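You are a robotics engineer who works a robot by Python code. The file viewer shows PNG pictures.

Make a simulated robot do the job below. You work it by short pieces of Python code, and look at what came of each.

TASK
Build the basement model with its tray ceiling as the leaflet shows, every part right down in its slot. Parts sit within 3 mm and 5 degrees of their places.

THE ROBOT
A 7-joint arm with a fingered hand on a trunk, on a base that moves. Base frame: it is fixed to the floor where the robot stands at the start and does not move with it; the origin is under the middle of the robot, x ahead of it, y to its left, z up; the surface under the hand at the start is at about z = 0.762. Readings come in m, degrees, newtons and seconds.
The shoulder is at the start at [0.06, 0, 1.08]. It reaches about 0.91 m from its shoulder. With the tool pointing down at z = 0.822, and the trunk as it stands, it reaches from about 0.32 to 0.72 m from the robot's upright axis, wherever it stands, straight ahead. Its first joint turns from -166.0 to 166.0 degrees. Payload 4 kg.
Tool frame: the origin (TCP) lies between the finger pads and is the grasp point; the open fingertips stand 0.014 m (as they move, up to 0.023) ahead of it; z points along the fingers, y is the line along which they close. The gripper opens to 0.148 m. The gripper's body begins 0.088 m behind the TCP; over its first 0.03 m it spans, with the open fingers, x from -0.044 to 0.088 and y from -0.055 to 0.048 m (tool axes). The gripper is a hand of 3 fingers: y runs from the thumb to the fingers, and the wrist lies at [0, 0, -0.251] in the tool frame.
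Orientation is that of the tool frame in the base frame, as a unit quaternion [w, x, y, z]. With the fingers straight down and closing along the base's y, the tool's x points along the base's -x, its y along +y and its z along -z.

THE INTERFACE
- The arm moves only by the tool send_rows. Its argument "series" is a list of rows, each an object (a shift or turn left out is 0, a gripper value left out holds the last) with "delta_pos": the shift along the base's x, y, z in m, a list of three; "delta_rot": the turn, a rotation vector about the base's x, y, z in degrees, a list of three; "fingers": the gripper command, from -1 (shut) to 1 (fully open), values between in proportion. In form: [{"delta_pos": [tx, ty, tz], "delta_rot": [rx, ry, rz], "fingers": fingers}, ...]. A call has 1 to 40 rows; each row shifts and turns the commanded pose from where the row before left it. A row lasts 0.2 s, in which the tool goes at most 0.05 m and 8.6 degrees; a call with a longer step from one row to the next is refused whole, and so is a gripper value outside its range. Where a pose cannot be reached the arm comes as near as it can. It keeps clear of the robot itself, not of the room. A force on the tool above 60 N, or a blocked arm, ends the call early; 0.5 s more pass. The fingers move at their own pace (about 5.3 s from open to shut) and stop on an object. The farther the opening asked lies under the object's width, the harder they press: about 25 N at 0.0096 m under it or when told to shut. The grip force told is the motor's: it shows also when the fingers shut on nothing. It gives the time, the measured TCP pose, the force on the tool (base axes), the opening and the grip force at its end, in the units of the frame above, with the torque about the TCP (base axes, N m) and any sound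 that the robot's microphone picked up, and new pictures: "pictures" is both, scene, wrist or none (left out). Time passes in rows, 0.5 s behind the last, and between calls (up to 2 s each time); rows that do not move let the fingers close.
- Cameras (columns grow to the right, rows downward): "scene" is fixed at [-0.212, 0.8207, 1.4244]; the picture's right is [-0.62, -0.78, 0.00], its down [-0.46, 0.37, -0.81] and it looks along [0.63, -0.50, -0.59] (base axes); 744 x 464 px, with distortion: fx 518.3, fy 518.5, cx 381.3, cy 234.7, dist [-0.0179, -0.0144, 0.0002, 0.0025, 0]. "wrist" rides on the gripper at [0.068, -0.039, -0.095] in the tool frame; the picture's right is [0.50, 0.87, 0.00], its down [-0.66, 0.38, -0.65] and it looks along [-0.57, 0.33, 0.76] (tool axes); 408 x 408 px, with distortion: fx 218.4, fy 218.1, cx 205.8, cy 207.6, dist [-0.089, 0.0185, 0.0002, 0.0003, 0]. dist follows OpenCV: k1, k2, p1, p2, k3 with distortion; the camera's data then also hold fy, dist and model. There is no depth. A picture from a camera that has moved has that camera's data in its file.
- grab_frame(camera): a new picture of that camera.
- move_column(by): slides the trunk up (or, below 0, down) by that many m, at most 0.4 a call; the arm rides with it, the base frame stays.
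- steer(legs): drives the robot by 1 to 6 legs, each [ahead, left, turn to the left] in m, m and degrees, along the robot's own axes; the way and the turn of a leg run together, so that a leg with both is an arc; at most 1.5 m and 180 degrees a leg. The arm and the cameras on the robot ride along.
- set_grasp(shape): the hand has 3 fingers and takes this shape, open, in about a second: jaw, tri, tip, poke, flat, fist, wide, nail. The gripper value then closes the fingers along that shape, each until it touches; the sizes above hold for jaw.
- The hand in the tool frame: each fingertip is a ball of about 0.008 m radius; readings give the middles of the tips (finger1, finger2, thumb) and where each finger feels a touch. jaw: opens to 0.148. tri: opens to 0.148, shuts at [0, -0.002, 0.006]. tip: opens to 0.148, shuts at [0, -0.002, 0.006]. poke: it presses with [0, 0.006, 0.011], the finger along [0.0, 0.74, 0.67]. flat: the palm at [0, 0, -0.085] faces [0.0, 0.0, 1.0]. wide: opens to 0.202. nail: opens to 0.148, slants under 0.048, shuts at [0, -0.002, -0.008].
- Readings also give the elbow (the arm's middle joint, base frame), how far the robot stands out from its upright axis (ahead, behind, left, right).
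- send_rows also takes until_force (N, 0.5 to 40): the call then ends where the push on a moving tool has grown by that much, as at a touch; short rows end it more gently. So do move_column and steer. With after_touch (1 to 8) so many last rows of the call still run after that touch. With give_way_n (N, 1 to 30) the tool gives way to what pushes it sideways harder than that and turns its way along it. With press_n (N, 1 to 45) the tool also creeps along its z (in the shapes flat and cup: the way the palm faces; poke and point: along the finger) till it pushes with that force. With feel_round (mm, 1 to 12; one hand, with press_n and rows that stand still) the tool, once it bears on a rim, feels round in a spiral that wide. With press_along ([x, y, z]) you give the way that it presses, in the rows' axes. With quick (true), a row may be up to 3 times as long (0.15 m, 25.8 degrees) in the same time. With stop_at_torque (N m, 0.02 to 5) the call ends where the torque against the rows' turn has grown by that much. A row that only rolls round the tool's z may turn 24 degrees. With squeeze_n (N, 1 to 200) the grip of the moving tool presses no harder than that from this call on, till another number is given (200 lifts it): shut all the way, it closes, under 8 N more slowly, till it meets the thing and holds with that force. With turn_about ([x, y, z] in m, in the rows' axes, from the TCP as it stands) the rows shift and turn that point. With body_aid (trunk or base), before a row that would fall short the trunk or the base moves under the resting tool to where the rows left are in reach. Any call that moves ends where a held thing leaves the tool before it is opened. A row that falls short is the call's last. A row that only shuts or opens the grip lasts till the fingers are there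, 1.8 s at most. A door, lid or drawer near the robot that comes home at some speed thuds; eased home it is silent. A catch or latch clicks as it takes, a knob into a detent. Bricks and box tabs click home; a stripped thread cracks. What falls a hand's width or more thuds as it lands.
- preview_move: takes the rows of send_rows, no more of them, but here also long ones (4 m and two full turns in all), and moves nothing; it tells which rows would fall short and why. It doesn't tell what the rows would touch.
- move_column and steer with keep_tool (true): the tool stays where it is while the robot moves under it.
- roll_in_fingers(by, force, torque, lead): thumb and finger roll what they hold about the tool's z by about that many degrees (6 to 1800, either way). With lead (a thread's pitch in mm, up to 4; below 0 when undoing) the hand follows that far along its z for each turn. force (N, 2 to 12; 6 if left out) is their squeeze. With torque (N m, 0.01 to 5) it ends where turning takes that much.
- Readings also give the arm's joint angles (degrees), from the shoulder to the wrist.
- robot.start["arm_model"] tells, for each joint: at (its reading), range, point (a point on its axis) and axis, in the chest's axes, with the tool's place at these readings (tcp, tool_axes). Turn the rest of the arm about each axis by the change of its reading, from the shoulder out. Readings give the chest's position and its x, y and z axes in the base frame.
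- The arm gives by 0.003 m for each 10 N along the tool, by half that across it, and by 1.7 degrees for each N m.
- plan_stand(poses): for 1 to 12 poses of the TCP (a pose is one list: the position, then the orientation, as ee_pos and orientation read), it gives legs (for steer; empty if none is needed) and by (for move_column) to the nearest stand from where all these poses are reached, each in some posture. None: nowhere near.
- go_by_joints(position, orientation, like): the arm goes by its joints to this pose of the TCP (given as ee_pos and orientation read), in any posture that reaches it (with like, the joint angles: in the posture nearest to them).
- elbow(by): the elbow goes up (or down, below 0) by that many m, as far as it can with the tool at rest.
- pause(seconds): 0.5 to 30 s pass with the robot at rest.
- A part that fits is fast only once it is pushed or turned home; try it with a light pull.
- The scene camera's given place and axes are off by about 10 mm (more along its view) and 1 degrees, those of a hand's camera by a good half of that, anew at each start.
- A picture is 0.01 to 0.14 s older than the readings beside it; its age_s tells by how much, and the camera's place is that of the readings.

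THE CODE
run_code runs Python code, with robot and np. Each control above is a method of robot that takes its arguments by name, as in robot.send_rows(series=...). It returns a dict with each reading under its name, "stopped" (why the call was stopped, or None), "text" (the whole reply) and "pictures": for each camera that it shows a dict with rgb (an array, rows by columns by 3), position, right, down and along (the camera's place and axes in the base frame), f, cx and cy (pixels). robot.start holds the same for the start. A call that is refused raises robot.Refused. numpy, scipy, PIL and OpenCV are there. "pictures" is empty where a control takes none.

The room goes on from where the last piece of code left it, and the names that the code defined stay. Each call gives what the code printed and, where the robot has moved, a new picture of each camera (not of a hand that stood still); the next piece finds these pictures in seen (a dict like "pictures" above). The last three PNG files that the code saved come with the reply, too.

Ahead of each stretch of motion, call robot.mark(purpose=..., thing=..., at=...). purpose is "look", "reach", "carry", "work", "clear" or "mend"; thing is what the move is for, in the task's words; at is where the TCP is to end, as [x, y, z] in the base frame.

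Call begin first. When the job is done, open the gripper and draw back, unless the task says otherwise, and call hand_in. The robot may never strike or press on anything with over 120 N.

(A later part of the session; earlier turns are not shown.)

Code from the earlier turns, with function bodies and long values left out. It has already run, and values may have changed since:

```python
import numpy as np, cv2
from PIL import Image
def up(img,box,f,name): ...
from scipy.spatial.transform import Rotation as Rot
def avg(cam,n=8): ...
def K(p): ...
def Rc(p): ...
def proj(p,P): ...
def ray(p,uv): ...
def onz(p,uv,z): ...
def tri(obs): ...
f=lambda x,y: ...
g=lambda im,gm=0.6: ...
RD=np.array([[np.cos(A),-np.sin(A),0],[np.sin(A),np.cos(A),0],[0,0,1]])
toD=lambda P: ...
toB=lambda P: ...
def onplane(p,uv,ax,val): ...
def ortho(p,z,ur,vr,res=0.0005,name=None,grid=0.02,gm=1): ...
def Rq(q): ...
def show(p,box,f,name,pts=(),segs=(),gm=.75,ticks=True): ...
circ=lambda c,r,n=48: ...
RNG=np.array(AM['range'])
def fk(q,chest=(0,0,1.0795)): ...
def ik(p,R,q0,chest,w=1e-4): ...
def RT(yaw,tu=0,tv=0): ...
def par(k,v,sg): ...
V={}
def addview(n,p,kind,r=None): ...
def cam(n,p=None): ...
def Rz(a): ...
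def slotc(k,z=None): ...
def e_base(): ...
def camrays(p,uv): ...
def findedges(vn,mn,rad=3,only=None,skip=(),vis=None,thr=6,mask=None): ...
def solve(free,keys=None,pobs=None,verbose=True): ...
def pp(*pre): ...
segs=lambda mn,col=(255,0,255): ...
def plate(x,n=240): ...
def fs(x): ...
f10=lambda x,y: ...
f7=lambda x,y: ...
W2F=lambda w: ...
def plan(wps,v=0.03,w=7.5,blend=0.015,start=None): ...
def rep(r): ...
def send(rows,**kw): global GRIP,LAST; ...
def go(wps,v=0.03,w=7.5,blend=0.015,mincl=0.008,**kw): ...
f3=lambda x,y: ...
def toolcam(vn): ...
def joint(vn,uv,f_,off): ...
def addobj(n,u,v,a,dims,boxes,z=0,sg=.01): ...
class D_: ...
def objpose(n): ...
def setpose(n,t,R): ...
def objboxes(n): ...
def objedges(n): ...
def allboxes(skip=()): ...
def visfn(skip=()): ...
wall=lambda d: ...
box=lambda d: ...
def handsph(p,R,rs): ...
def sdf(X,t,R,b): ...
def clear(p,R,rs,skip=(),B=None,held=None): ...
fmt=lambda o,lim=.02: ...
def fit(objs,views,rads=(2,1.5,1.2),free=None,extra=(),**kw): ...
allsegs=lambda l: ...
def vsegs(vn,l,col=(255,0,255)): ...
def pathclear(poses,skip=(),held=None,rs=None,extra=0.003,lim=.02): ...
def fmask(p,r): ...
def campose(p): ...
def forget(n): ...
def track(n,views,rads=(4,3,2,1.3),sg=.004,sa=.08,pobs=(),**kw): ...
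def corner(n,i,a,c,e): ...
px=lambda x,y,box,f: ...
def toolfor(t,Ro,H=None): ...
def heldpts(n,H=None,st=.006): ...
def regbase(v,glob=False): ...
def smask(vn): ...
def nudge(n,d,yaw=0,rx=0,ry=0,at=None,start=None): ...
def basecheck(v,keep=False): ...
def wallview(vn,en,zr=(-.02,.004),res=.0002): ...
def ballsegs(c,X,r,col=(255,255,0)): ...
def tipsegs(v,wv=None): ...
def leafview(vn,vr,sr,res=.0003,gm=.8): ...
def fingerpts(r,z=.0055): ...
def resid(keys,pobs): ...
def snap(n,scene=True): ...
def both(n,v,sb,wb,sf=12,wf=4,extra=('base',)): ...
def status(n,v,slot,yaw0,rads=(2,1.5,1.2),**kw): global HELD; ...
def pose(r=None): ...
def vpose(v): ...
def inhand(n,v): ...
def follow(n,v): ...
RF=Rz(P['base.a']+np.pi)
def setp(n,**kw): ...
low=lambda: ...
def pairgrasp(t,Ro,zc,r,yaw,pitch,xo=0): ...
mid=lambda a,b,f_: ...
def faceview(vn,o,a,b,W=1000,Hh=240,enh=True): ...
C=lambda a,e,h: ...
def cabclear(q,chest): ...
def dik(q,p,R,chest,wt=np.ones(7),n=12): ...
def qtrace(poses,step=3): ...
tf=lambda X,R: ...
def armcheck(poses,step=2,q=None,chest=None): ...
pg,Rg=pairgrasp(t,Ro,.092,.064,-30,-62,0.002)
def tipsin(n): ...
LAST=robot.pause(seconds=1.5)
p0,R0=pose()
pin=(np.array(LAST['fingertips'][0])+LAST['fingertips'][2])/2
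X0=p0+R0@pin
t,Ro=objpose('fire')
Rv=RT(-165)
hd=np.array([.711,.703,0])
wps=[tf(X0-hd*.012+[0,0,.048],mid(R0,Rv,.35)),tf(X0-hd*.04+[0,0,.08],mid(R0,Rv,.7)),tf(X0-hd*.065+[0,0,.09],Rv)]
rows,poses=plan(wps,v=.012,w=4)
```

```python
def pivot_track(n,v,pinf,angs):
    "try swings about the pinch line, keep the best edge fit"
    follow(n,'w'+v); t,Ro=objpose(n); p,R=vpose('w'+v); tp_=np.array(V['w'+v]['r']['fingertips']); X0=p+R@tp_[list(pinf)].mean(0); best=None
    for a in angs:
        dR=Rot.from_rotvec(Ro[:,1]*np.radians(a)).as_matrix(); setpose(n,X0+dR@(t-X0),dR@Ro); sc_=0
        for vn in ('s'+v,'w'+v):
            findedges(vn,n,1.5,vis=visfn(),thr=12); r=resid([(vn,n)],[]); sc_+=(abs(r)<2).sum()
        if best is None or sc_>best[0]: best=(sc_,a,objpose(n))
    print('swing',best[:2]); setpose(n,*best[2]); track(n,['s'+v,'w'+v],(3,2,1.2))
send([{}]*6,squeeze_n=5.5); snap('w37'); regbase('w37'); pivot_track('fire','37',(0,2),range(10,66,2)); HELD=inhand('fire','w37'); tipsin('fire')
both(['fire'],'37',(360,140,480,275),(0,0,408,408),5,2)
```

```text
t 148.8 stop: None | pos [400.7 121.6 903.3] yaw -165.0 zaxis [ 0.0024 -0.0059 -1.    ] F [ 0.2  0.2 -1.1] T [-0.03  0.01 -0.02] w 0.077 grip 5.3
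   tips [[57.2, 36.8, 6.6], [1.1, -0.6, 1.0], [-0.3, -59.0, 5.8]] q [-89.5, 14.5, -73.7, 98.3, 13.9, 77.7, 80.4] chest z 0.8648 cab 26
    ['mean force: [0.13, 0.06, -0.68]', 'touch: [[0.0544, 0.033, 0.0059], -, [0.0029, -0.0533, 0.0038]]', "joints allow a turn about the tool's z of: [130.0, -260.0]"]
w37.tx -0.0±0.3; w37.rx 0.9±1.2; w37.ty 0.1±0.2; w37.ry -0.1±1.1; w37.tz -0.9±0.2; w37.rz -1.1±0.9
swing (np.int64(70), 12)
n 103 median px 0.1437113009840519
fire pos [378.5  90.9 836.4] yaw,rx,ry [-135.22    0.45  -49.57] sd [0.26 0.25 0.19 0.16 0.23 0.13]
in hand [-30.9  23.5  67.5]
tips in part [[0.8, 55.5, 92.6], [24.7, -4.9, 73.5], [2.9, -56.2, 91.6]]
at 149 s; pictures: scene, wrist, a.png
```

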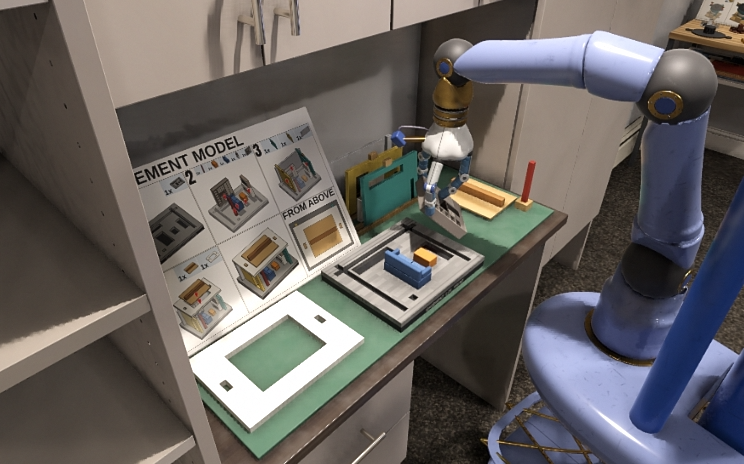

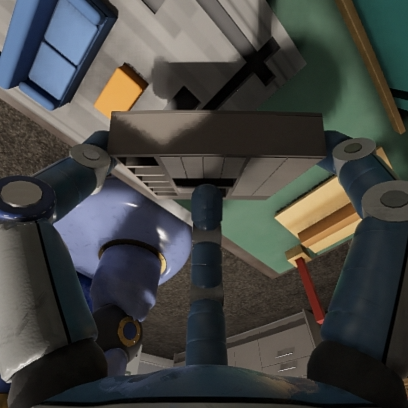

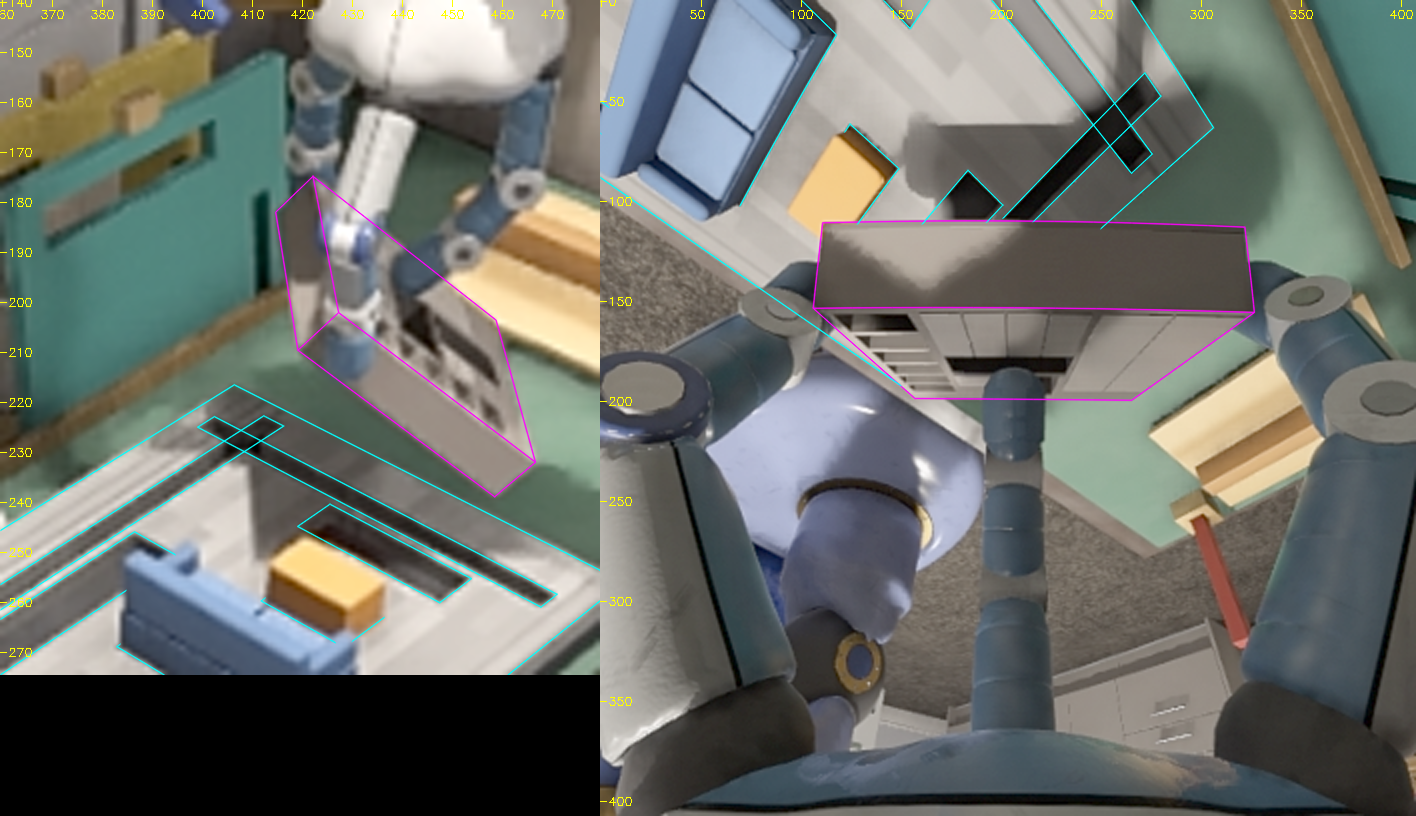

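```python
import inspect
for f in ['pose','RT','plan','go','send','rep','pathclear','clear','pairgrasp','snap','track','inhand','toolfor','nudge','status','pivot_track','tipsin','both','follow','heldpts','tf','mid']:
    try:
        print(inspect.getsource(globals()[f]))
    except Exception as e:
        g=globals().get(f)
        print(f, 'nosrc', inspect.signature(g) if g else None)
```

```text
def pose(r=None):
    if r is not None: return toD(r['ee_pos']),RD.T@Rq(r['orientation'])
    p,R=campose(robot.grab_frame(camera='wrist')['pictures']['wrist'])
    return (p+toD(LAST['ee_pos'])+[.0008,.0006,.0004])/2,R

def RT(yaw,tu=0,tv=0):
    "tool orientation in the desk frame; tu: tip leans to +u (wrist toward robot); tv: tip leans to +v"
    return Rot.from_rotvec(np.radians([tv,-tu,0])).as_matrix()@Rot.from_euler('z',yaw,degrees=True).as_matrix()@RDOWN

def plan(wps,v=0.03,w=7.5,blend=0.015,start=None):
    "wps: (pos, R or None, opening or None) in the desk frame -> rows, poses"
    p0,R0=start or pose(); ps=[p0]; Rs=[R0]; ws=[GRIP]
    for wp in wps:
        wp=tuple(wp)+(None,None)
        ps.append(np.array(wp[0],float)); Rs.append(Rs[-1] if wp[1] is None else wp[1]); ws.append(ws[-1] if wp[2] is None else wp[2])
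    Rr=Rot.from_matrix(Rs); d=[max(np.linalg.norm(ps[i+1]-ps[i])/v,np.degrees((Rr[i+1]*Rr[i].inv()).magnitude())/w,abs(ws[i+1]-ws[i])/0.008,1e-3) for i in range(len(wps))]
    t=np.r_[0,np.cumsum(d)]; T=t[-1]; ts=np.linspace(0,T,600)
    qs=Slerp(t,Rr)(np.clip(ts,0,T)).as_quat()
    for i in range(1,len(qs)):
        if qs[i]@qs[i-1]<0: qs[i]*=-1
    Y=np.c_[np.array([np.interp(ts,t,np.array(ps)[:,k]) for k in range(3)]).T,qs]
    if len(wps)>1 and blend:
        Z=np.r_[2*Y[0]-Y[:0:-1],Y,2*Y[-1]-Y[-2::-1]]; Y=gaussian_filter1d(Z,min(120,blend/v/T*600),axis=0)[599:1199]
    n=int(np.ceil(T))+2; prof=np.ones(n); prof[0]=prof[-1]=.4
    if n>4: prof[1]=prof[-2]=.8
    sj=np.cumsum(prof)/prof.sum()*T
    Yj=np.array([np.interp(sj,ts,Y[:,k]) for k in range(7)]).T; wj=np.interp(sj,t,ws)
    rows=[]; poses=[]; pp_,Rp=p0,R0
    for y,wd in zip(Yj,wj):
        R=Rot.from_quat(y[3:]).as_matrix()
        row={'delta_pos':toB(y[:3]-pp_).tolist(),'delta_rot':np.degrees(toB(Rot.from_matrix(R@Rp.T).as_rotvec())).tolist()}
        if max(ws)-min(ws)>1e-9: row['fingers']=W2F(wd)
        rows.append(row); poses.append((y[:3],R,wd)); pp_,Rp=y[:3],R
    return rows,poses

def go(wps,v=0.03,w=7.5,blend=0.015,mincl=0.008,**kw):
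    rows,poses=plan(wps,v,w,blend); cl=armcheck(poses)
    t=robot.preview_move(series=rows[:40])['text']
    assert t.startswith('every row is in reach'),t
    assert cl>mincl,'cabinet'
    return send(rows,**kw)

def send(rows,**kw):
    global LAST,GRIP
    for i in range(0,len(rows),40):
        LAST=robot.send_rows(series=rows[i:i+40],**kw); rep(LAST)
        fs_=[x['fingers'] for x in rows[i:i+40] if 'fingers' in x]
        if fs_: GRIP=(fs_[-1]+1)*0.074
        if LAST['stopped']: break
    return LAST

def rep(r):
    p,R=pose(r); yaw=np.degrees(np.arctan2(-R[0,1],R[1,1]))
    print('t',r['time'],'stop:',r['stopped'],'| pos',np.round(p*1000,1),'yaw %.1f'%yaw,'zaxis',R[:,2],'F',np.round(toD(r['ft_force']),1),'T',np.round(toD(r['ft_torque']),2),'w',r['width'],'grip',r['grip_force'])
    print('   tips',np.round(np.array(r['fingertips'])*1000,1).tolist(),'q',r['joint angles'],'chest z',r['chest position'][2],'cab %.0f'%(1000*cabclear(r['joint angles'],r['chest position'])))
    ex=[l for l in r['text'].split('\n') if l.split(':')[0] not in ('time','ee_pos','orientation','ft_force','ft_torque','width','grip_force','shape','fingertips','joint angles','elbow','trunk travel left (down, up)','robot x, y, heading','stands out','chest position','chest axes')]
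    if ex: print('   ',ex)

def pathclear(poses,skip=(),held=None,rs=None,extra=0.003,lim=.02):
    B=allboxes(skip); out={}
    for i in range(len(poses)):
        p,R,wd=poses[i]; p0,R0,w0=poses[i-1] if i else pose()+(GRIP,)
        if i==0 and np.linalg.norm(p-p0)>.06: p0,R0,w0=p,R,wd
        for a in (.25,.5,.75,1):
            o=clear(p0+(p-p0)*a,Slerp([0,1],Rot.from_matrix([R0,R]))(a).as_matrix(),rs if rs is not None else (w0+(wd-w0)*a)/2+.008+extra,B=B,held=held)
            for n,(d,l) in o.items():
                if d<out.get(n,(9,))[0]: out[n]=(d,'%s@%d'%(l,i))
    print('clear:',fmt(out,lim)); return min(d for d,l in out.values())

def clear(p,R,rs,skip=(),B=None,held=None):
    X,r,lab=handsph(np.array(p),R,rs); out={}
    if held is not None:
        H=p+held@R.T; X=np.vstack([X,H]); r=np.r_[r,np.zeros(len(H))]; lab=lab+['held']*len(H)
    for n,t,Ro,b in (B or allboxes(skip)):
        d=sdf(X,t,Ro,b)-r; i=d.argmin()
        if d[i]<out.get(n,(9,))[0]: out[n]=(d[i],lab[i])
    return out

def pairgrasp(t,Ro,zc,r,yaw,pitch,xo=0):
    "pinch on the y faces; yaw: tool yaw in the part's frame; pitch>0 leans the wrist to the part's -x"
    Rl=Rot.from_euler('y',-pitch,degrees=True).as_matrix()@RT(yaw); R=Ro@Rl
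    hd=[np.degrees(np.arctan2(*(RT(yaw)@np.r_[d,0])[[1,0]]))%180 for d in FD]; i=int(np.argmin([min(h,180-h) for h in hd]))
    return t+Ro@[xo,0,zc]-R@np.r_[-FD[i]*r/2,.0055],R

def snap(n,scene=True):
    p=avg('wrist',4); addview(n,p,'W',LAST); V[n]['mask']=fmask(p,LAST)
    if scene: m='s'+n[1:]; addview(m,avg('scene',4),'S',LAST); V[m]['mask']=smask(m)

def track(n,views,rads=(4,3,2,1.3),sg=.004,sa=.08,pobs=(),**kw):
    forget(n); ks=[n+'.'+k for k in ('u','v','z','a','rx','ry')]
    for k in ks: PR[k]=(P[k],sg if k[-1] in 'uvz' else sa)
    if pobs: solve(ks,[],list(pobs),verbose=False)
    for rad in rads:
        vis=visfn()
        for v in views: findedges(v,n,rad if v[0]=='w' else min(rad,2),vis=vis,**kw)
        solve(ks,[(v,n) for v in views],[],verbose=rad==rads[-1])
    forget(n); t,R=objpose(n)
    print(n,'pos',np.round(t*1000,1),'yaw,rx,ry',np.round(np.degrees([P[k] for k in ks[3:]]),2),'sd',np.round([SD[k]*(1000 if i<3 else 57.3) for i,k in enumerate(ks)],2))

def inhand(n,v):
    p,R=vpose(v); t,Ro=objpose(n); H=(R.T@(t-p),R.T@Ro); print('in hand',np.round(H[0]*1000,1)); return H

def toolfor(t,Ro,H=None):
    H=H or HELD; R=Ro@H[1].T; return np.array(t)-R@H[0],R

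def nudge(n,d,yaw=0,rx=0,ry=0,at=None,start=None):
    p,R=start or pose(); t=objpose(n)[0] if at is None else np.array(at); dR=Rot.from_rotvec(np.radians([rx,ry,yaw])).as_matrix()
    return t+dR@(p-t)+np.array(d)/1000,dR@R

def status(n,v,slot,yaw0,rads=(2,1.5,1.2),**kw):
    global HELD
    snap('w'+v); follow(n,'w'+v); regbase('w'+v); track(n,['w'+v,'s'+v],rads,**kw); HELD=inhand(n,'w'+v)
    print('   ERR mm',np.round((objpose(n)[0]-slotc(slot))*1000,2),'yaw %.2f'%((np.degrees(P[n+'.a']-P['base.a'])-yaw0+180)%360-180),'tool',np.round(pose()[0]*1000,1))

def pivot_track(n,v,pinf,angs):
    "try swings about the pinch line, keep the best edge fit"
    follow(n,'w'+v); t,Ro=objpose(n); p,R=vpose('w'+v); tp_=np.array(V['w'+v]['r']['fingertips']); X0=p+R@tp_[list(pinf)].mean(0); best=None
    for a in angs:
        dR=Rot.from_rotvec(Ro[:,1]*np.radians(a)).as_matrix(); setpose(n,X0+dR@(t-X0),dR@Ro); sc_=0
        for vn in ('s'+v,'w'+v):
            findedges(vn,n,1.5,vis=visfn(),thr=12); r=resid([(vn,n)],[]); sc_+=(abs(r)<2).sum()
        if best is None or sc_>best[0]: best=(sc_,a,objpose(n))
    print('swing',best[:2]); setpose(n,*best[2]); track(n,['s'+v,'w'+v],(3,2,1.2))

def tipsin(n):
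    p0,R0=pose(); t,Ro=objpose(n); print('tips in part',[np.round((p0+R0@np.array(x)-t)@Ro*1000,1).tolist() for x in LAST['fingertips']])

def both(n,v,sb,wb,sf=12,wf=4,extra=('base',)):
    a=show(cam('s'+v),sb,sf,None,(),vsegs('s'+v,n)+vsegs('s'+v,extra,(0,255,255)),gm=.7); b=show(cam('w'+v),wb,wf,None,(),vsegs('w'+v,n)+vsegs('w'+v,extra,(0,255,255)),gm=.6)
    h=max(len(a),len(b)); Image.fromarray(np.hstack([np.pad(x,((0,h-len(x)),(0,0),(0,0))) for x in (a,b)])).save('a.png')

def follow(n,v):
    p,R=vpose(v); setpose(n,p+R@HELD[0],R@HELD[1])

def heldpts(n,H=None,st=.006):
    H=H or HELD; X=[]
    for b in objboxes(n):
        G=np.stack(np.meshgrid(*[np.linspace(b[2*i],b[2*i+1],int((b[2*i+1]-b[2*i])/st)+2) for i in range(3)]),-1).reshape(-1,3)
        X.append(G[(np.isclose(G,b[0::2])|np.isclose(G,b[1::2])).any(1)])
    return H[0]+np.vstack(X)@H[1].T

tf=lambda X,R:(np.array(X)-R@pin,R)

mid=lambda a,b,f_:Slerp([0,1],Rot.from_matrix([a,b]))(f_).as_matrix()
at 149 s; pictures: none, as the robot has not moved
```

```python
snap('w38'); rep(LAST); tipsin('fire')
Image.fromarray(np.asarray(cam('s38')['rgb']).astype(np.uint8)).resize((1488,928),Image.LANCZOS).save('b.png')
Image.fromarray(np.asarray(cam('w38')['rgb']).astype(np.uint8)).resize((1020,1020),Image.LANCZOS).save('c.png')
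print(objpose('fire'),HELD,pin,objboxes('fire'))
```

```text
t 148.8 stop: None | pos [400.7 121.6 903.3] yaw -165.0 zaxis [ 0.0024 -0.0059 -1.    ] F [ 0.2  0.2 -1.1] T [-0.03  0.01 -0.02] w 0.077 grip 5.3
   tips [[57.2, 36.8, 6.6], [1.1, -0.6, 1.0], [-0.3, -59.0, 5.8]] q [-89.5, 14.5, -73.7, 98.3, 13.9, 77.7, 80.4] chest z 0.8648 cab 26
    ['mean force: [0.13, 0.06, -0.68]', 'touch: [[0.0544, 0.033, 0.0059], -, [0.0029, -0.0533, 0.0038]]', "joints allow a turn about the tool's z of: [130.0, -260.0]"]
tips in part [[0.8, 55.5, 92.6], [24.7, -4.9, 73.5], [2.9, -56.2, 91.6]]
(array([0.3785, 0.0909, 0.8364]), array([[-0.4625,  0.7067,  0.5354],
       [-0.4545, -0.7075,  0.5411],
       [ 0.7612,  0.0069,  0.6485]])) (array([-0.0309,  0.0235,  0.0675]), array([[-0.5646,  0.4977,  0.6584],
       [ 0.3232,  0.8673, -0.3785],
       [-0.7595, -0.0009, -0.6506]])) [ 0.0278 -0.0126  0.0053] [[-0.0108  0.0108 -0.05    0.05    0.      0.1055]]
at 149 s; pictures: b.png, c.png
```

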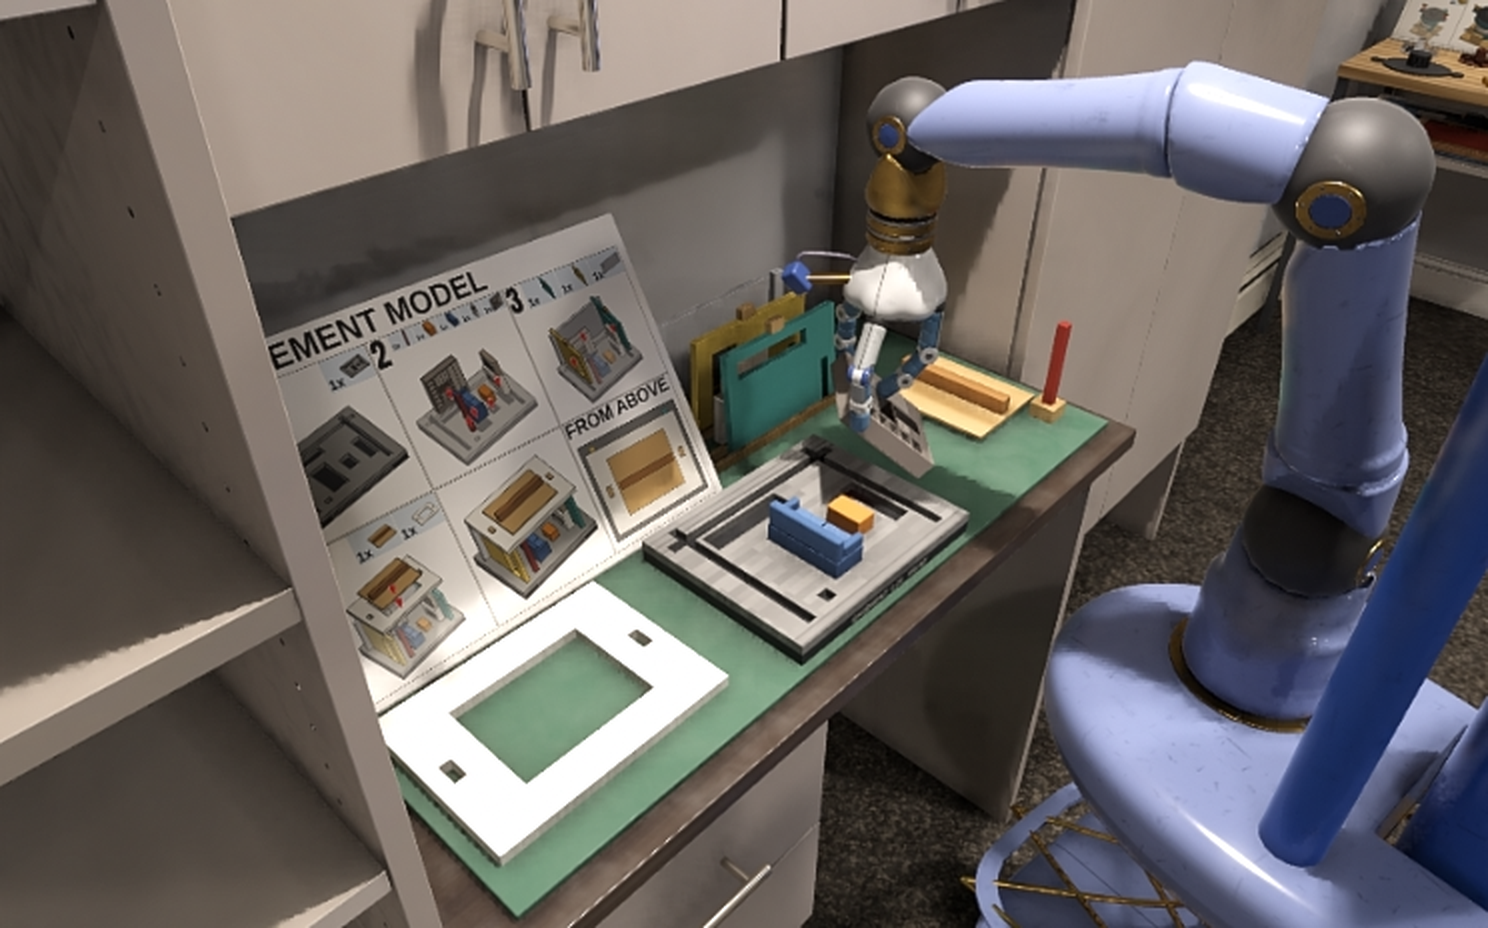

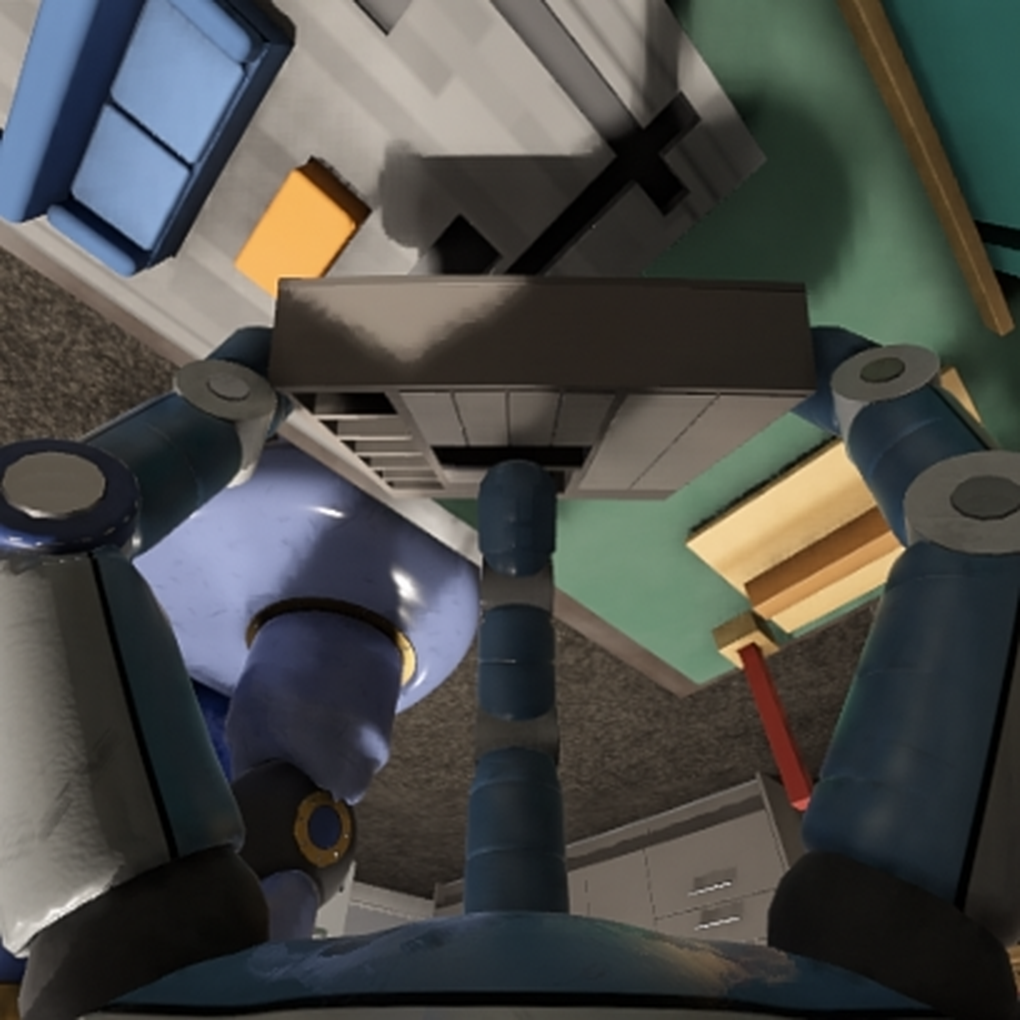

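```python
print(RF, slotc('fire'))
t,Ro=objpose('fire'); p0,R0=pose()
tp_=np.array(LAST['fingertips']); pin=tp_[[0,2]].mean(0); pinp=(p0+R0@pin-t)@Ro; print(pin,pinp)
tfin=slotc('fire')-[0,0,.01]
p1,R1=toolfor(tfin,RF); X=p1+R1@pin
for d in (0,10,20,30,40,50):
    R=Rot.from_rotvec(RF[:,1]*np.radians(-d)).as_matrix()@R1
    p,R=tf(X,R)
    print(d,np.round(R[:,2],2),np.round(p,3),fmt(clear(p,R,[.068,.001,.059],skip=('fire',)),.03),'|',fmt(clear(p,R,.078,skip=('fire',)),.03))
    q,e=ik(toB(p),RD@R,np.array(LAST['joint angles']),np.array(LAST['chest position'])); print('    ',np.round(q),round(e,4),round(cabclear(q,LAST['chest position']),3))
print(RNG)
```

```text
[[-0.9999  0.0112  0.    ]
 [-0.0112 -0.9999  0.    ]
 [ 0.      0.      1.    ]] [0.4496 0.263  0.7949]
[ 0.0284 -0.0111  0.0062] [ 0.0019 -0.0004  0.0921]
0 [ 0.76  0.01 -0.65] [0.423 0.268 0.858] sofa:f2 7.4 | sofa:f2 -12.6 plate:f2 -8.6 room:f2 14.7
     [-135.   32.  -91.  125.   -6.   17.  172.] 0.0 0.228
10 [ 0.63  0.01 -0.77] [0.42  0.268 0.863] sofa:f2 14.7 | sofa:f2 -12.1 plate:f2 4.9 room:f2 28.3
     [-130.   20.  -84.  118.  -12.   30.  172.] 0.0 0.183
20 [ 0.49  0.01 -0.87] [0.418 0.268 0.868] sofa:f2 19.2 | sofa:f2 -11.0 plate:f2 20.6
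     [-103.    9.  -54.  110.  -17.   43.  172.] 0.0 0.14
30 [ 0.33  0.   -0.94] [0.417 0.268 0.873] sofa:f2 24.0 | sofa:f2 -1.6
     [-54.   9.  -5. 102. -14.  55. 167.] 0.0 0.099
40 [ 0.16  0.   -0.99] [0.417 0.268 0.878] sofa:f2 29.3 | sofa:f2 16.7
     [-50.  14.  -5.  92.  -5.  66. 158.] 0.0 0.063
50 [-0.01  0.   -1.  ] [0.418 0.268 0.883]  | 
     [-46.  20.  -5.  82.   2.  78. 153.] 0.0 0.041
[[-164.  164.]
 [ -84.  118.]
 [-147.  147.]
 [   2.  147.]
 [-164.  164.]
 [-115.  115.]
 [-172.  172.]]
at 149 s; pictures: none, as the robot has not moved
```

```python
for d in (0,10,20,25,30):
    R=Rot.from_rotvec(RF[:,1]*np.radians(-d)).as_matrix()@R1
    wps=[tf([.455,.16,.912],mid(R0,R,.7)),tf(X+[.005,-.03,.03],R),tf(X+[0,0,.02],R),tf(X,R)]
    rows,poses=plan(wps,v=.02,w=6)
    print('d',d); qtrace(poses,5); print(robot.preview_move(series=rows)['text'])
```

```text
d 0
4 [-105.  -12.  -66.  112.  -19.   57.  127.] 0.0 elbow [ 0.07 -0.05  1.2 ] wrist [0.34 0.12 1.14] cab 71
9 [-85. -12. -38. 125. -45.  38. 172.] 0.0 elbow [ 0.04 -0.05  1.2 ] wrist [0.27 0.16 1.09] cab 146
14 [-65.   2.  -5. 124. -67.  40. 172.] 0.0 elbow [0.06 0.04 1.2 ] wrist [0.23 0.26 1.04] cab 206
16 [-78.   5. -18. 125. -70.  38. 172.] 0.0 elbow [0.06 0.05 1.2 ] wrist [0.23 0.27 1.02] cab 214
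every row is in reach
fingertips at the last pose, as now bent (base frame): [[0.415, 0.267, 0.878], [0.383, 0.323, 0.859], [0.397, 0.377, 0.877]]
d 10
4 [-130.  -34.  -72.  109.  -44.   72.  152.] 0.0 elbow [ 0.15 -0.14  1.15] wrist [0.35 0.13 1.14] cab 64
9 [-112.  -12.  -61.  119.  -42.   47.  172.] 0.1 elbow [ 0.07 -0.05  1.2 ] wrist [0.29 0.18 1.11] cab 124
14 [-118.    8.  -65.  118.  -37.   36.  172.] 0.2 elbow [0.04 0.06 1.2 ] wrist [0.26 0.26 1.06] cab 177
15 [-129.   17.  -81.  118.  -18.   30.  172.] 0.5 elbow [0.01 0.11 1.18] wrist [0.26 0.27 1.06] cab 183
every row is in reach
fingertips at the last pose, as now bent (base frame): [[0.415, 0.267, 0.877], [0.381, 0.323, 0.863], [0.397, 0.377, 0.877]]
d 20
4 [-122.    7.  -97.  106.    7.   61.  110.] 0.0 elbow [0.05 0.05 1.2 ] wrist [0.36 0.13 1.15] cab 53
9 [-127.   24. -100.  111.   20.   49.  127.] 0.0 elbow [-0.    0.13  1.18] wrist [0.31 0.2  1.13] cab 98
14 [-123.   32.  -91.  110.   26.   45.  136.] 0.0 elbow [-0.01  0.18  1.15] wrist [0.3  0.27 1.09] cab 140
every row is in reach
fingertips at the last pose, as now bent (base frame): [[0.415, 0.267, 0.878], [0.378, 0.322, 0.868], [0.397, 0.377, 0.878]]
d 25
4 [-111.   10.  -88.  104.   10.   64.  107.] 0.0 elbow [0.05 0.06 1.2 ] wrist [0.37 0.14 1.15] cab 45
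9 [-121.   22.  -95.  107.   19.   55.  128.] 0.0 elbow [0.02 0.13 1.18] wrist [0.33 0.21 1.14] cab 80
14 [-118.   30.  -87.  106.   25.   51.  136.] 0.0 elbow [0.01 0.17 1.15] wrist [0.31 0.27 1.1 ] cab 120
every row is in reach
fingertips at the last pose, as now bent (base frame): [[0.414, 0.267, 0.877], [0.377, 0.323, 0.87], [0.397, 0.377, 0.877]]
d 30
4 [-104.   13.  -84.  102.   14.   68.  105.] 0.0 elbow [0.06 0.08 1.19] wrist [0.38 0.14 1.16] cab 36
9 [-113.   23.  -89.  102.   20.   61.  127.] 0.0 elbow [0.03 0.13 1.18] wrist [0.35 0.21 1.14] cab 65
14 [-112.   30.  -84.  102.   26.   58.  134.] 0.0 elbow [0.02 0.17 1.15] wrist [0.33 0.27 1.11] cab 99
every row is in reach
fingertips at the last pose, as now bent (base frame): [[0.414, 0.267, 0.877], [0.377, 0.322, 0.873], [0.397, 0.377, 0.878]]
at 149 s; pictures: scene, wrist
```

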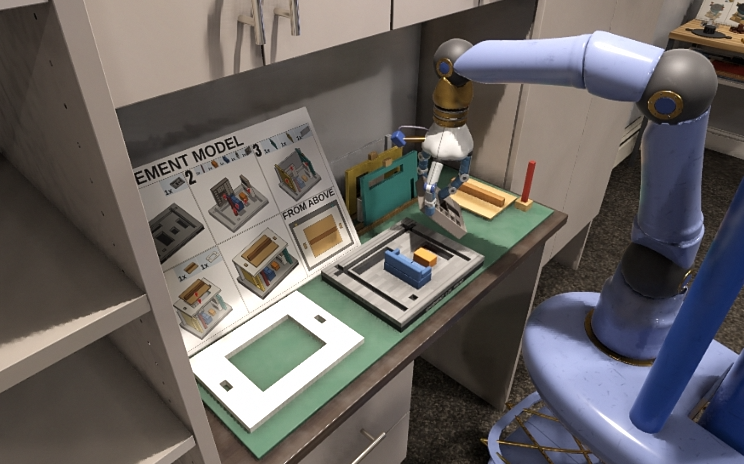

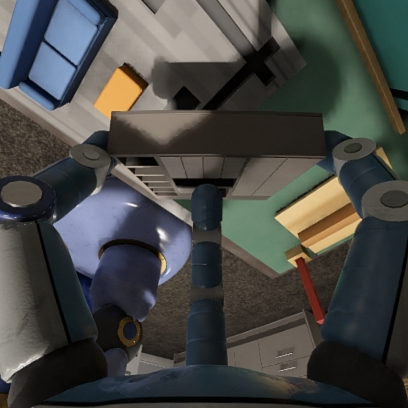

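```python
Rd=lambda d:Rot.from_rotvec(RF[:,1]*np.radians(-d)).as_matrix()@R1
wps=[tf([.458,.18,.914],Rd(32)),tf([.458,.245,.912],Rd(10)),tf(X+[0,0,.021],Rd(0))]
rows,poses=plan(wps,v=.014,w=4.5)
qtrace(poses,2); print(robot.preview_move(series=rows)['text'])
pathclear(poses,skip=('fire',),held=heldpts('fire'),rs=[.068,.001,.059],lim=.04)
print(objpose('sofa'),objboxes('sofa'))
```

```text
1 [-92.  14. -75.  99.  14.  76.  86.] 0.0 elbow [0.08 0.08 1.19] wrist [0.4  0.13 1.16] cab 28
3 [-97.  14. -79. 100.  14.  72.  95.] 0.0 elbow [0.07 0.08 1.19] wrist [0.39 0.13 1.16] cab 31
5 [-103.   14.  -83.  101.   15.   69.  104.] 0.0 elbow [0.06 0.09 1.19] wrist [0.38 0.14 1.16] cab 36
7 [-108.   16.  -87.  102.   16.   66.  113.] 0.0 elbow [0.05 0.09 1.19] wrist [0.37 0.16 1.15] cab 43
9 [-112.   19.  -91.  103.   18.   64.  121.] 0.0 elbow [0.04 0.11 1.18] wrist [0.36 0.17 1.15] cab 50
11 [-116.   22.  -95.  105.   20.   59.  127.] 0.0 elbow [0.03 0.13 1.18] wrist [0.34 0.19 1.15] cab 64
13 [-124.   27.  -99.  109.   22.   50.  131.] 0.0 elbow [-0.    0.14  1.17] wrist [0.31 0.21 1.13] cab 93
15 [-130.   32. -101.  114.   24.   40.  133.] 0.0 elbow [-0.03  0.16  1.15] wrist [0.28 0.24 1.1 ] cab 132
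17 [-134.   38. -101.  119.   27.   30.  136.] 0.0 elbow [-0.06  0.18  1.13] wrist [0.25 0.26 1.07] cab 180
19 [-136.   42.  -99.  123.   29.   23.  139.] 0.0 elbow [-0.08  0.19  1.12] wrist [0.23 0.27 1.04] cab 211
would fall short: row 19 (row 19: the arm would meet the robot's body; short by 0.01 m and 3.0 degrees; another posture of the arm reaches the last pose; with body_aid the robot looks for a place from which the rows are in reach)
fingertips at the last pose, as now bent (base frame): [[0.414, 0.267, 0.898], [0.383, 0.323, 0.88], [0.397, 0.377, 0.898]]
clear: sofa:held@14 -0.6 plate:held@19 11.0 table:held@6 13.5 room:body@0 25.2
(array([0.3751, 0.25  , 0.7851]), array([[ 0.0124,  0.9999,  0.    ],
       [-0.9999,  0.0124,  0.    ],
       [ 0.    ,  0.    ,  1.    ]])) [[-0.0185  0.0185 -0.0418  0.0418  0.      0.0299]
 [-0.0185 -0.0089 -0.0418  0.0418  0.0299  0.0492]
 [-0.0089  0.0167  0.0345  0.0418  0.0299  0.0375]
 [-0.0089  0.0167 -0.0418 -0.0345  0.0299  0.0375]]
at 149 s; pictures: scene, wrist
```

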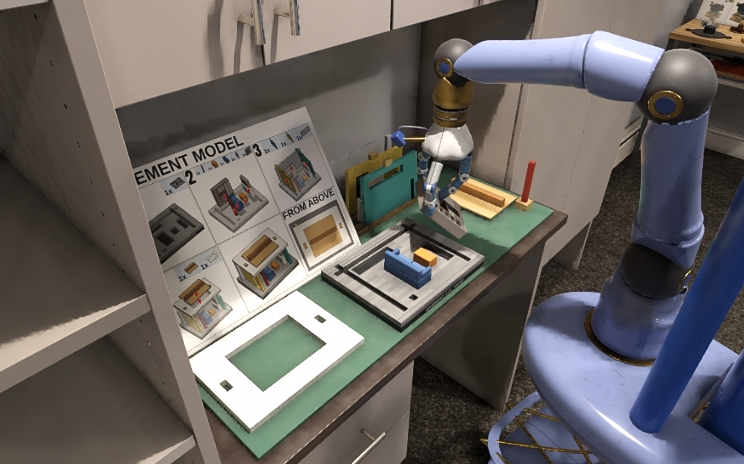

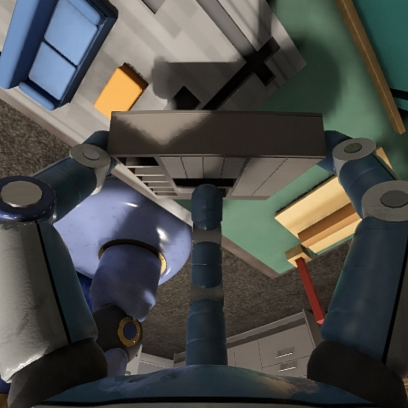

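```python
print(LAST['text'])
pp('base')
for d in (6,10,14):
    R=Rd(d); Rp=R@HELD[1]
    Er=slotc('fire')+RF@[-.0098,0,.011]           # rear bottom edge over the slot
    tt=Er-Rp@[-.0108,0,0]; pe,_=toolfor(tt,Rp); Xe=pe+R@pin
    wps=[tf([.472,.165,.912],Rd(28)),tf([.474,.225,.908],Rd(d+3)),(pe,R),(pe-[0,0,.016],R),tf(X+[0,0,.004],R)]
    rows,poses=plan(wps,v=.014,w=4.5,blend=.006)
    print(d,Xe);qtrace(poses,6); print(robot.preview_move(series=rows)['text'])
    pathclear(poses[:-5],skip=('fire',),held=heldpts('fire'),rs=[.068,.001,.059],lim=.04)
```

```text
time: 148.8
ee_pos: [0.3799, 0.1762, 0.9033]
orientation: [0.003, 0.98, 0.199, 0.001]
ft_force: [0.2, 0.2, -1.1]
mean force: [0.13, 0.06, -0.68]
ft_torque: [-0.03, 0.01, -0.02]
width: 0.077
grip_force: 5.3
shape: jaw
fingertips: [[0.0572, 0.0368, 0.0066], [0.0011, -0.0006, 0.001], [-0.0003, -0.059, 0.0058]]
touch: [[0.0544, 0.033, 0.0059], -, [0.0029, -0.0533, 0.0038]]
joint angles: [-89.5, 14.5, -73.7, 98.3, 13.9, 77.7, 80.4]
elbow: [0.0675, 0.0936, 1.1861]
joints allow a turn about the tool's z of: [130.0, -260.0]
trunk travel left (down, up): [-0.3, 0.29]
robot x, y, heading: [-0.0284, 0.0004, 0.0]
stands out: [0.493, 0.309, 0.342, 0.261]
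chest position: [-0.0292, 0.0016, 0.8648]
chest axes: [[1.0, -0.0001, -0.0001], [0.0001, 1.0, -0.0001], [0.0001, 0.0001, 1.0]]
base.u 401.0±0.2; base.v 228.7±0.1; base.a 11.2±1.9; base.z 794.9±0.4; base.out.u 0.0±0.0; base.out.v 0.0±0.0; base.out.du 199.5±0.2; base.out.dv 249.3±0.3; base.L.u 2.5±0.2; base.L.v 94.7±0.1; base.L.du 175.4±0.4; base.L.dv 10.9±0.1; base.R.u 2.4±0.1; base.R.v -94.8±0.1; base.R.du 175.5±0.3; base.R.dv 10.9±0.1; base.B.u 69.9±0.1; base.B.v -0.1±0.2; base.B.du 11.0±0.1; base.B.dv 230.2±0.4; base.fire.u 48.9±0.1; base.fire.v 33.8±0.1; base.fire.du 22.9±0.1; base.fire.dv 100.9±0.2; base.sofa.u -25.1±0.1; base.sofa.v 21.8±0.1; base.sofa.du 84.6±0.2; base.sofa.dv 38.7±0.1; base.table.u -25.0±0.1; base.table.v -30.1±0.1; base.table.du 40.7±0.2; base.table.dv 24.9±0.2; base.tv.u -20.0±0.1; base.tv.v -74.9±0.1; base.tv.du 70.8±0.1; base.tv.dv 20.8±0.1; base.post.u -73.9±0.2; base.post.v 61.8±0.2; base.post.du 12.8±0.3; base.post.dv 12.7±0.4
6 [0.4564 0.2635 0.8988]
5 [-103.   13.  -84.  102.   14.   67.  103.] 0.0 elbow [0.06 0.08 1.19] wrist [0.38 0.13 1.15] cab 39
11 [-115.   21.  -96.  106.   19.   56.  125.] 0.0 elbow [0.03 0.12 1.18] wrist [0.35 0.17 1.14] cab 65
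17 [-130.   34.  -99.  117.   26.   32.  133.] 0.0 elbow [-0.03  0.17  1.15] wrist [0.28 0.24 1.08] cab 156
22 [-132.   39.  -97.  121.   29.   28.  137.] 0.0 elbow [-0.06  0.19  1.13] wrist [0.25 0.27 1.05] cab 198
every row is in reach
fingertips at the last pose, as now bent (base frame): [[0.414, 0.267, 0.882], [0.381, 0.323, 0.866], [0.397, 0.377, 0.881]]
clear: table:held@7 10.7 sofa:held@13 13.8 plate:held@17 17.5 room:body@0 25.3
10 [0.4629 0.2635 0.8987]
5 [-103.   13.  -84.  102.   14.   67.  103.] 0.0 elbow [0.06 0.08 1.19] wrist [0.38 0.13 1.15] cab 39
11 [-115.   21.  -96.  106.   19.   56.  125.] 0.0 elbow [0.03 0.12 1.18] wrist [0.35 0.17 1.14] cab 65
17 [-127.   33.  -97.  114.   25.   37.  134.] 0.0 elbow [-0.02  0.17  1.15] wrist [0.29 0.24 1.09] cab 140
22 [-130.   37.  -96.  118.   28.   33.  137.] 0.0 elbow [-0.05  0.19  1.14] wrist [0.26 0.27 1.06] cab 180
every row is in reach
fingertips at the last pose, as now bent (base frame): [[0.415, 0.267, 0.882], [0.381, 0.323, 0.868], [0.397, 0.377, 0.882]]
clear: table:held@7 10.7 sofa:held@13 12.7 plate:held@17 16.7 room:body@0 25.3
14 [0.4694 0.2636 0.8983]
5 [-104.   13.  -84.  102.   14.   66.  104.] 0.0 elbow [0.06 0.08 1.19] wrist [0.38 0.14 1.15] cab 39
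11 [-115.   21.  -96.  106.   20.   55.  125.] 0.0 elbow [0.03 0.12 1.18] wrist [0.35 0.17 1.14] cab 66
17 [-123.   32.  -94.  110.   25.   42.  134.] 0.0 elbow [-0.01  0.17  1.15] wrist [0.3  0.25 1.1 ] cab 125
22 [-128.   35.  -95.  115.   27.   38.  137.] 0.0 elbow [-0.03  0.18  1.14] wrist [0.27 0.27 1.07] cab 162
every row is in reach
fingertips at the last pose, as now bent (base frame): [[0.415, 0.267, 0.882], [0.379, 0.323, 0.869], [0.397, 0.377, 0.882]]
clear: table:held@7 10.7 sofa:held@13 12.0 plate:held@17 16.0 room:body@0 25.3
at 149 s; pictures: scene, wrist
```

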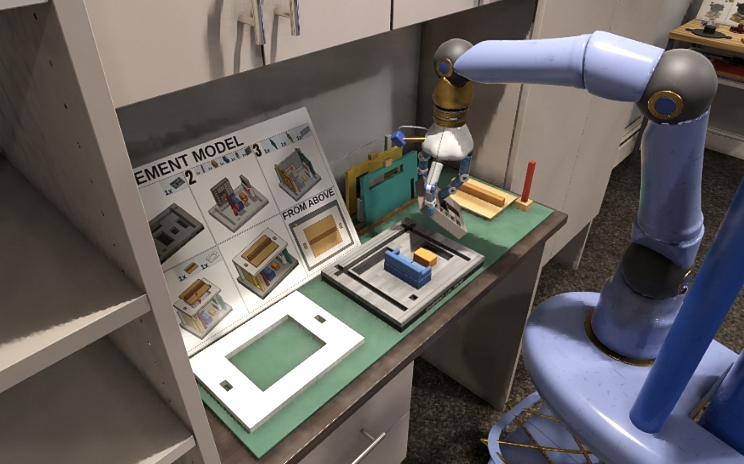

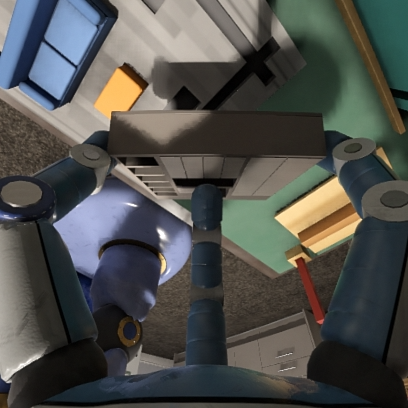

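```python
d=9
def fire_at(h,d,x=-.0098):
    Rp=Rot.from_rotvec(RF[:,1]*np.radians(-d)).as_matrix()@RF
    return toolfor(slotc('fire')+RF@[x,0,h]-Rp@[-.0108,0,0],Rp)
pe,R=fire_at(.009,d)
wps=[tf([.474,.165,.913],Rd(28)),tf([.476,.225,.909],Rd(d+3)),(pe,R)]
rows,poses=plan(wps,v=.014,w=4.5,blend=.006)
pathclear(poses,skip=('fire',),held=heldpts('fire'),rs=[.068,.001,.059],lim=.04)
robot.mark(purpose='mend',thing='fireplace',at=toB(pe).tolist())
go(wps,v=.014,w=4.5,blend=.006,squeeze_n=8)
snap('w39'); follow('fire','w39'); regbase('w39'); pivot_track('fire','39',(0,2),range(-9,10,3)); HELD=inhand('fire','w39'); tipsin('fire')
both(['fire'],'39',(330,170,450,300),(0,0,408,408),7,2)
```

```text
clear: plate:held@20 9.0 table:held@7 11.5 sofa:held@13 15.2 room:body@0 25.2
rows 21 cabinet mm [ 26  29  34  41  49  57  73 102 131 151 163] min 27 ik err 0.0 q [-128.   37.  -96.  115.   27.   34.  136.]
t 154.3 stop: None | pos [433.1 267.9 882.9] yaw 157.2 zaxis [ 0.653   0.0061 -0.7573] F [ 0.2 -0.2 -0.6] T [ 0.02  0.04 -0.01] w 0.0763 grip 7.7
   tips [[55.7, 37.1, 5.6], [3.2, -2.0, -0.3], [-0.3, -59.0, 5.8]] q [-107.9, 87.9, -125.2, 115.1, 85.4, 81.9, 101.0] chest z 0.8653 cab 165
    ['touch: [[0.0528, 0.0329, 0.0043], -, [0.0028, -0.0537, 0.004]]', "joints allow a turn about the tool's z of: [70.0, -30.0]"]
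w39.tx 1.0±0.3; w39.rx -0.3±1.2; w39.ty -0.1±0.3; w39.ry 1.5±1.1; w39.tz 0.1±0.1; w39.rz -1.3±1.2
swing (np.int64(70), -3)
n 96 median px 0.12109711608730779
fire pos [442.  263.5 806. ] yaw,rx,ry [-179.67    0.69  -12.41] sd [0.24 0.25 0.21 0.17 0.25 0.17]
in hand [-35.5  26.6  63.3]
tips in part [[1.4, 55.3, 93.2], [22.2, -4.7, 76.4], [2.6, -55.9, 93.4]]
at 154 s; pictures: scene, wrist, a.png
```

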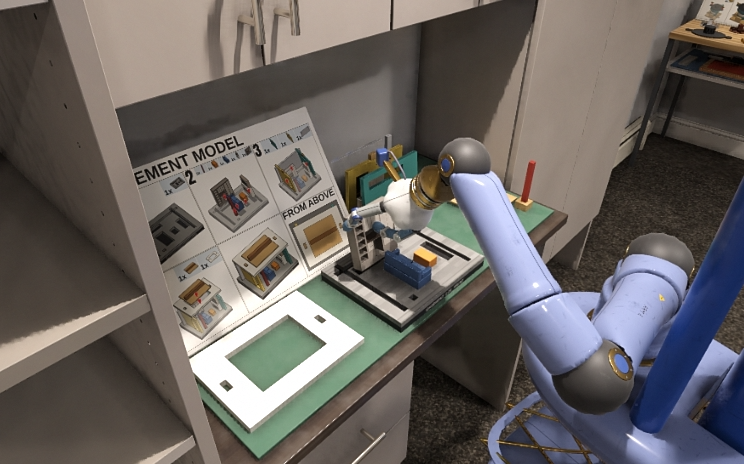

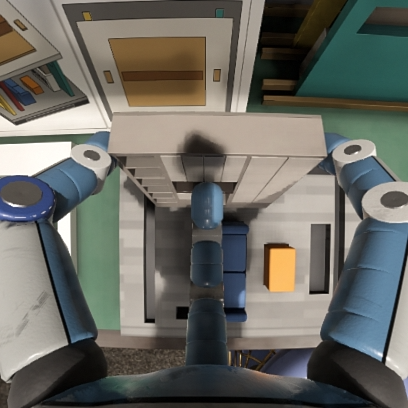

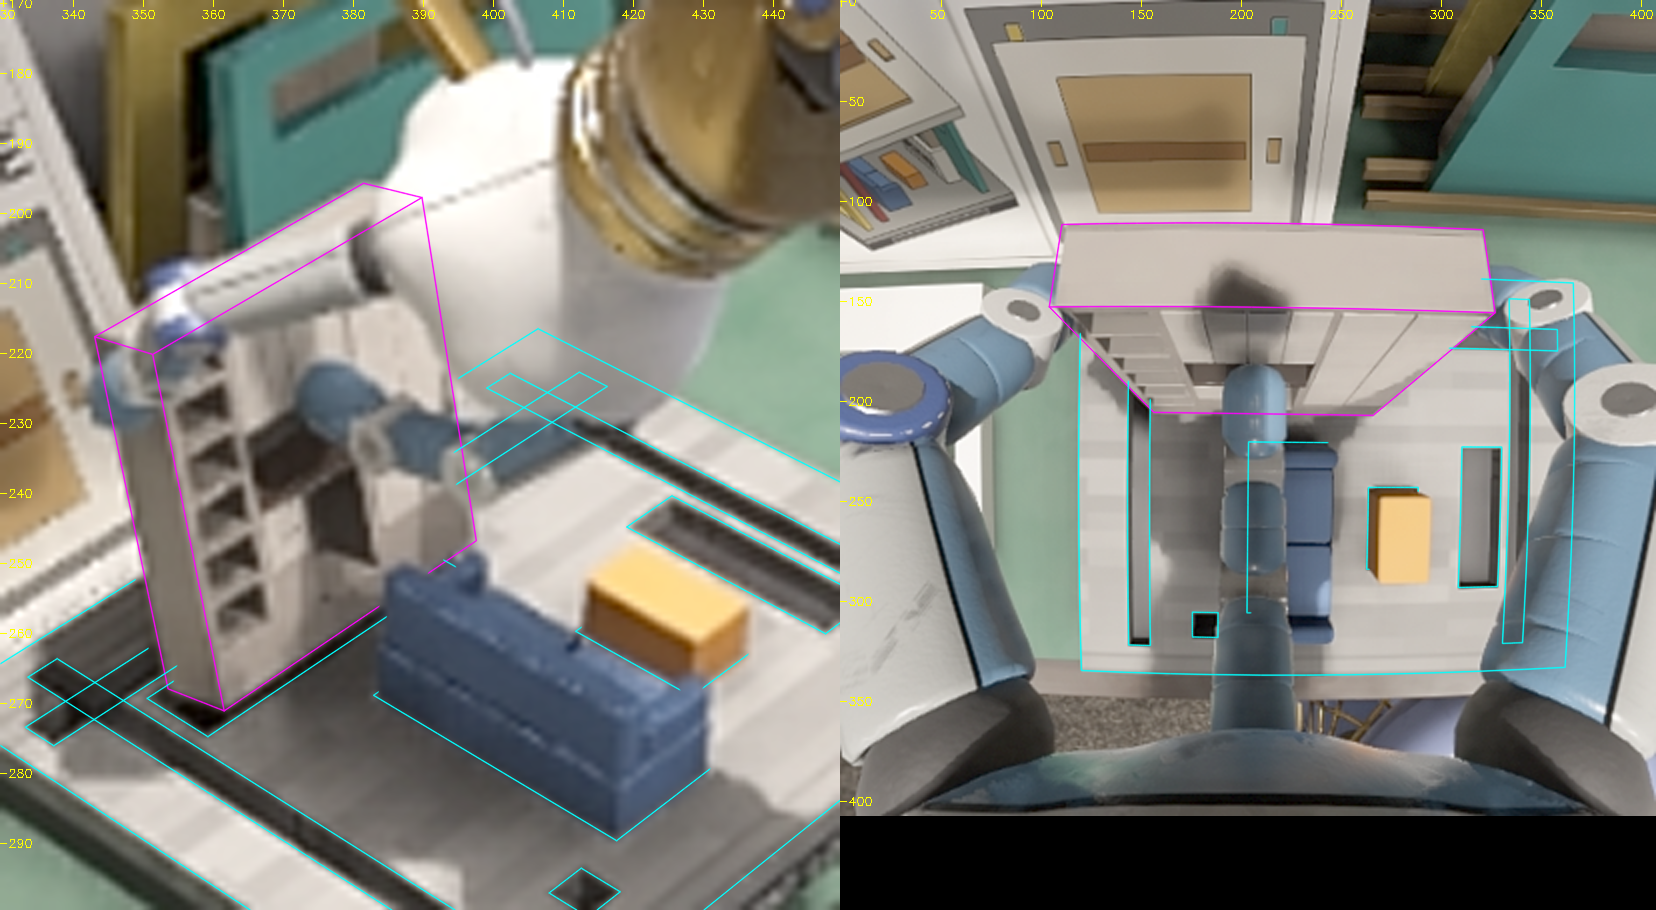

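```python
print(toD(LAST['elbow']))
pe,R=fire_at(.002,12.4,-.0102)
go([(pe,R)],v=.005)
status('fire','40','fire',180)
def ErEf():
    t,Ro=objpose('fire'); print([np.round((t+Ro@[x,y,0]-slotc('fire'))@RF*1000,1).tolist() for x in (-.0108,.0108) for y in (-.05,.05)])
ErEf()
both(['fire'],'40',(330,200,420,290),(90,90,330,290),10,4)
```

```text
[-0.0008  0.3326  0.8959]
rows 5 cabinet mm [164 165 166] min 165 ik err 0.0 q [-107.   88. -124.  115.   87.   81.  100.]
t 155.6 stop: None | pos [441.2 266.4 873.8] yaw 157.2 zaxis [ 0.6525  0.0155 -0.7576] F [0.3 0.6 0. ] T [0.02 0.01 0.01] w 0.0763 grip 8.4
   tips [[55.7, 37.1, 5.6], [3.2, -2.0, -0.3], [-0.3, -59.0, 5.8]] q [-107.2, 87.8, -123.7, 115.6, 86.9, 80.9, 100.3] chest z 0.8653 cab 167
    ['touch: [[0.0524, 0.0329, 0.0054], -, [0.0031, -0.0536, 0.0039]]', "joints allow a turn about the tool's z of: [70.0, -110.0]"]
w40.tx 0.4±0.3; w40.rx -0.3±1.2; w40.ty -0.1±0.3; w40.ry -0.0±1.1; w40.tz -0.2±0.1; w40.rz -0.2±1.2
n 103 median px 0.11304884588159146
fire pos [448.8 262.7 798.8] yaw,rx,ry [-179.48   -0.34  -13.01] sd [0.2  0.24 0.19 0.16 0.23 0.15]
in hand [-35.7  26.3  61.9]
   ERR mm [-0.82 -0.32  4.  ] yaw -0.13 tool [441.9 266.9 874.6]
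[[-9.8, -49.7, 1.9], [-9.6, 50.3, 1.3], [11.2, -49.7, 6.7], [11.5, 50.3, 6.1]]
at 156 s; pictures: scene, wrist, a.png
```

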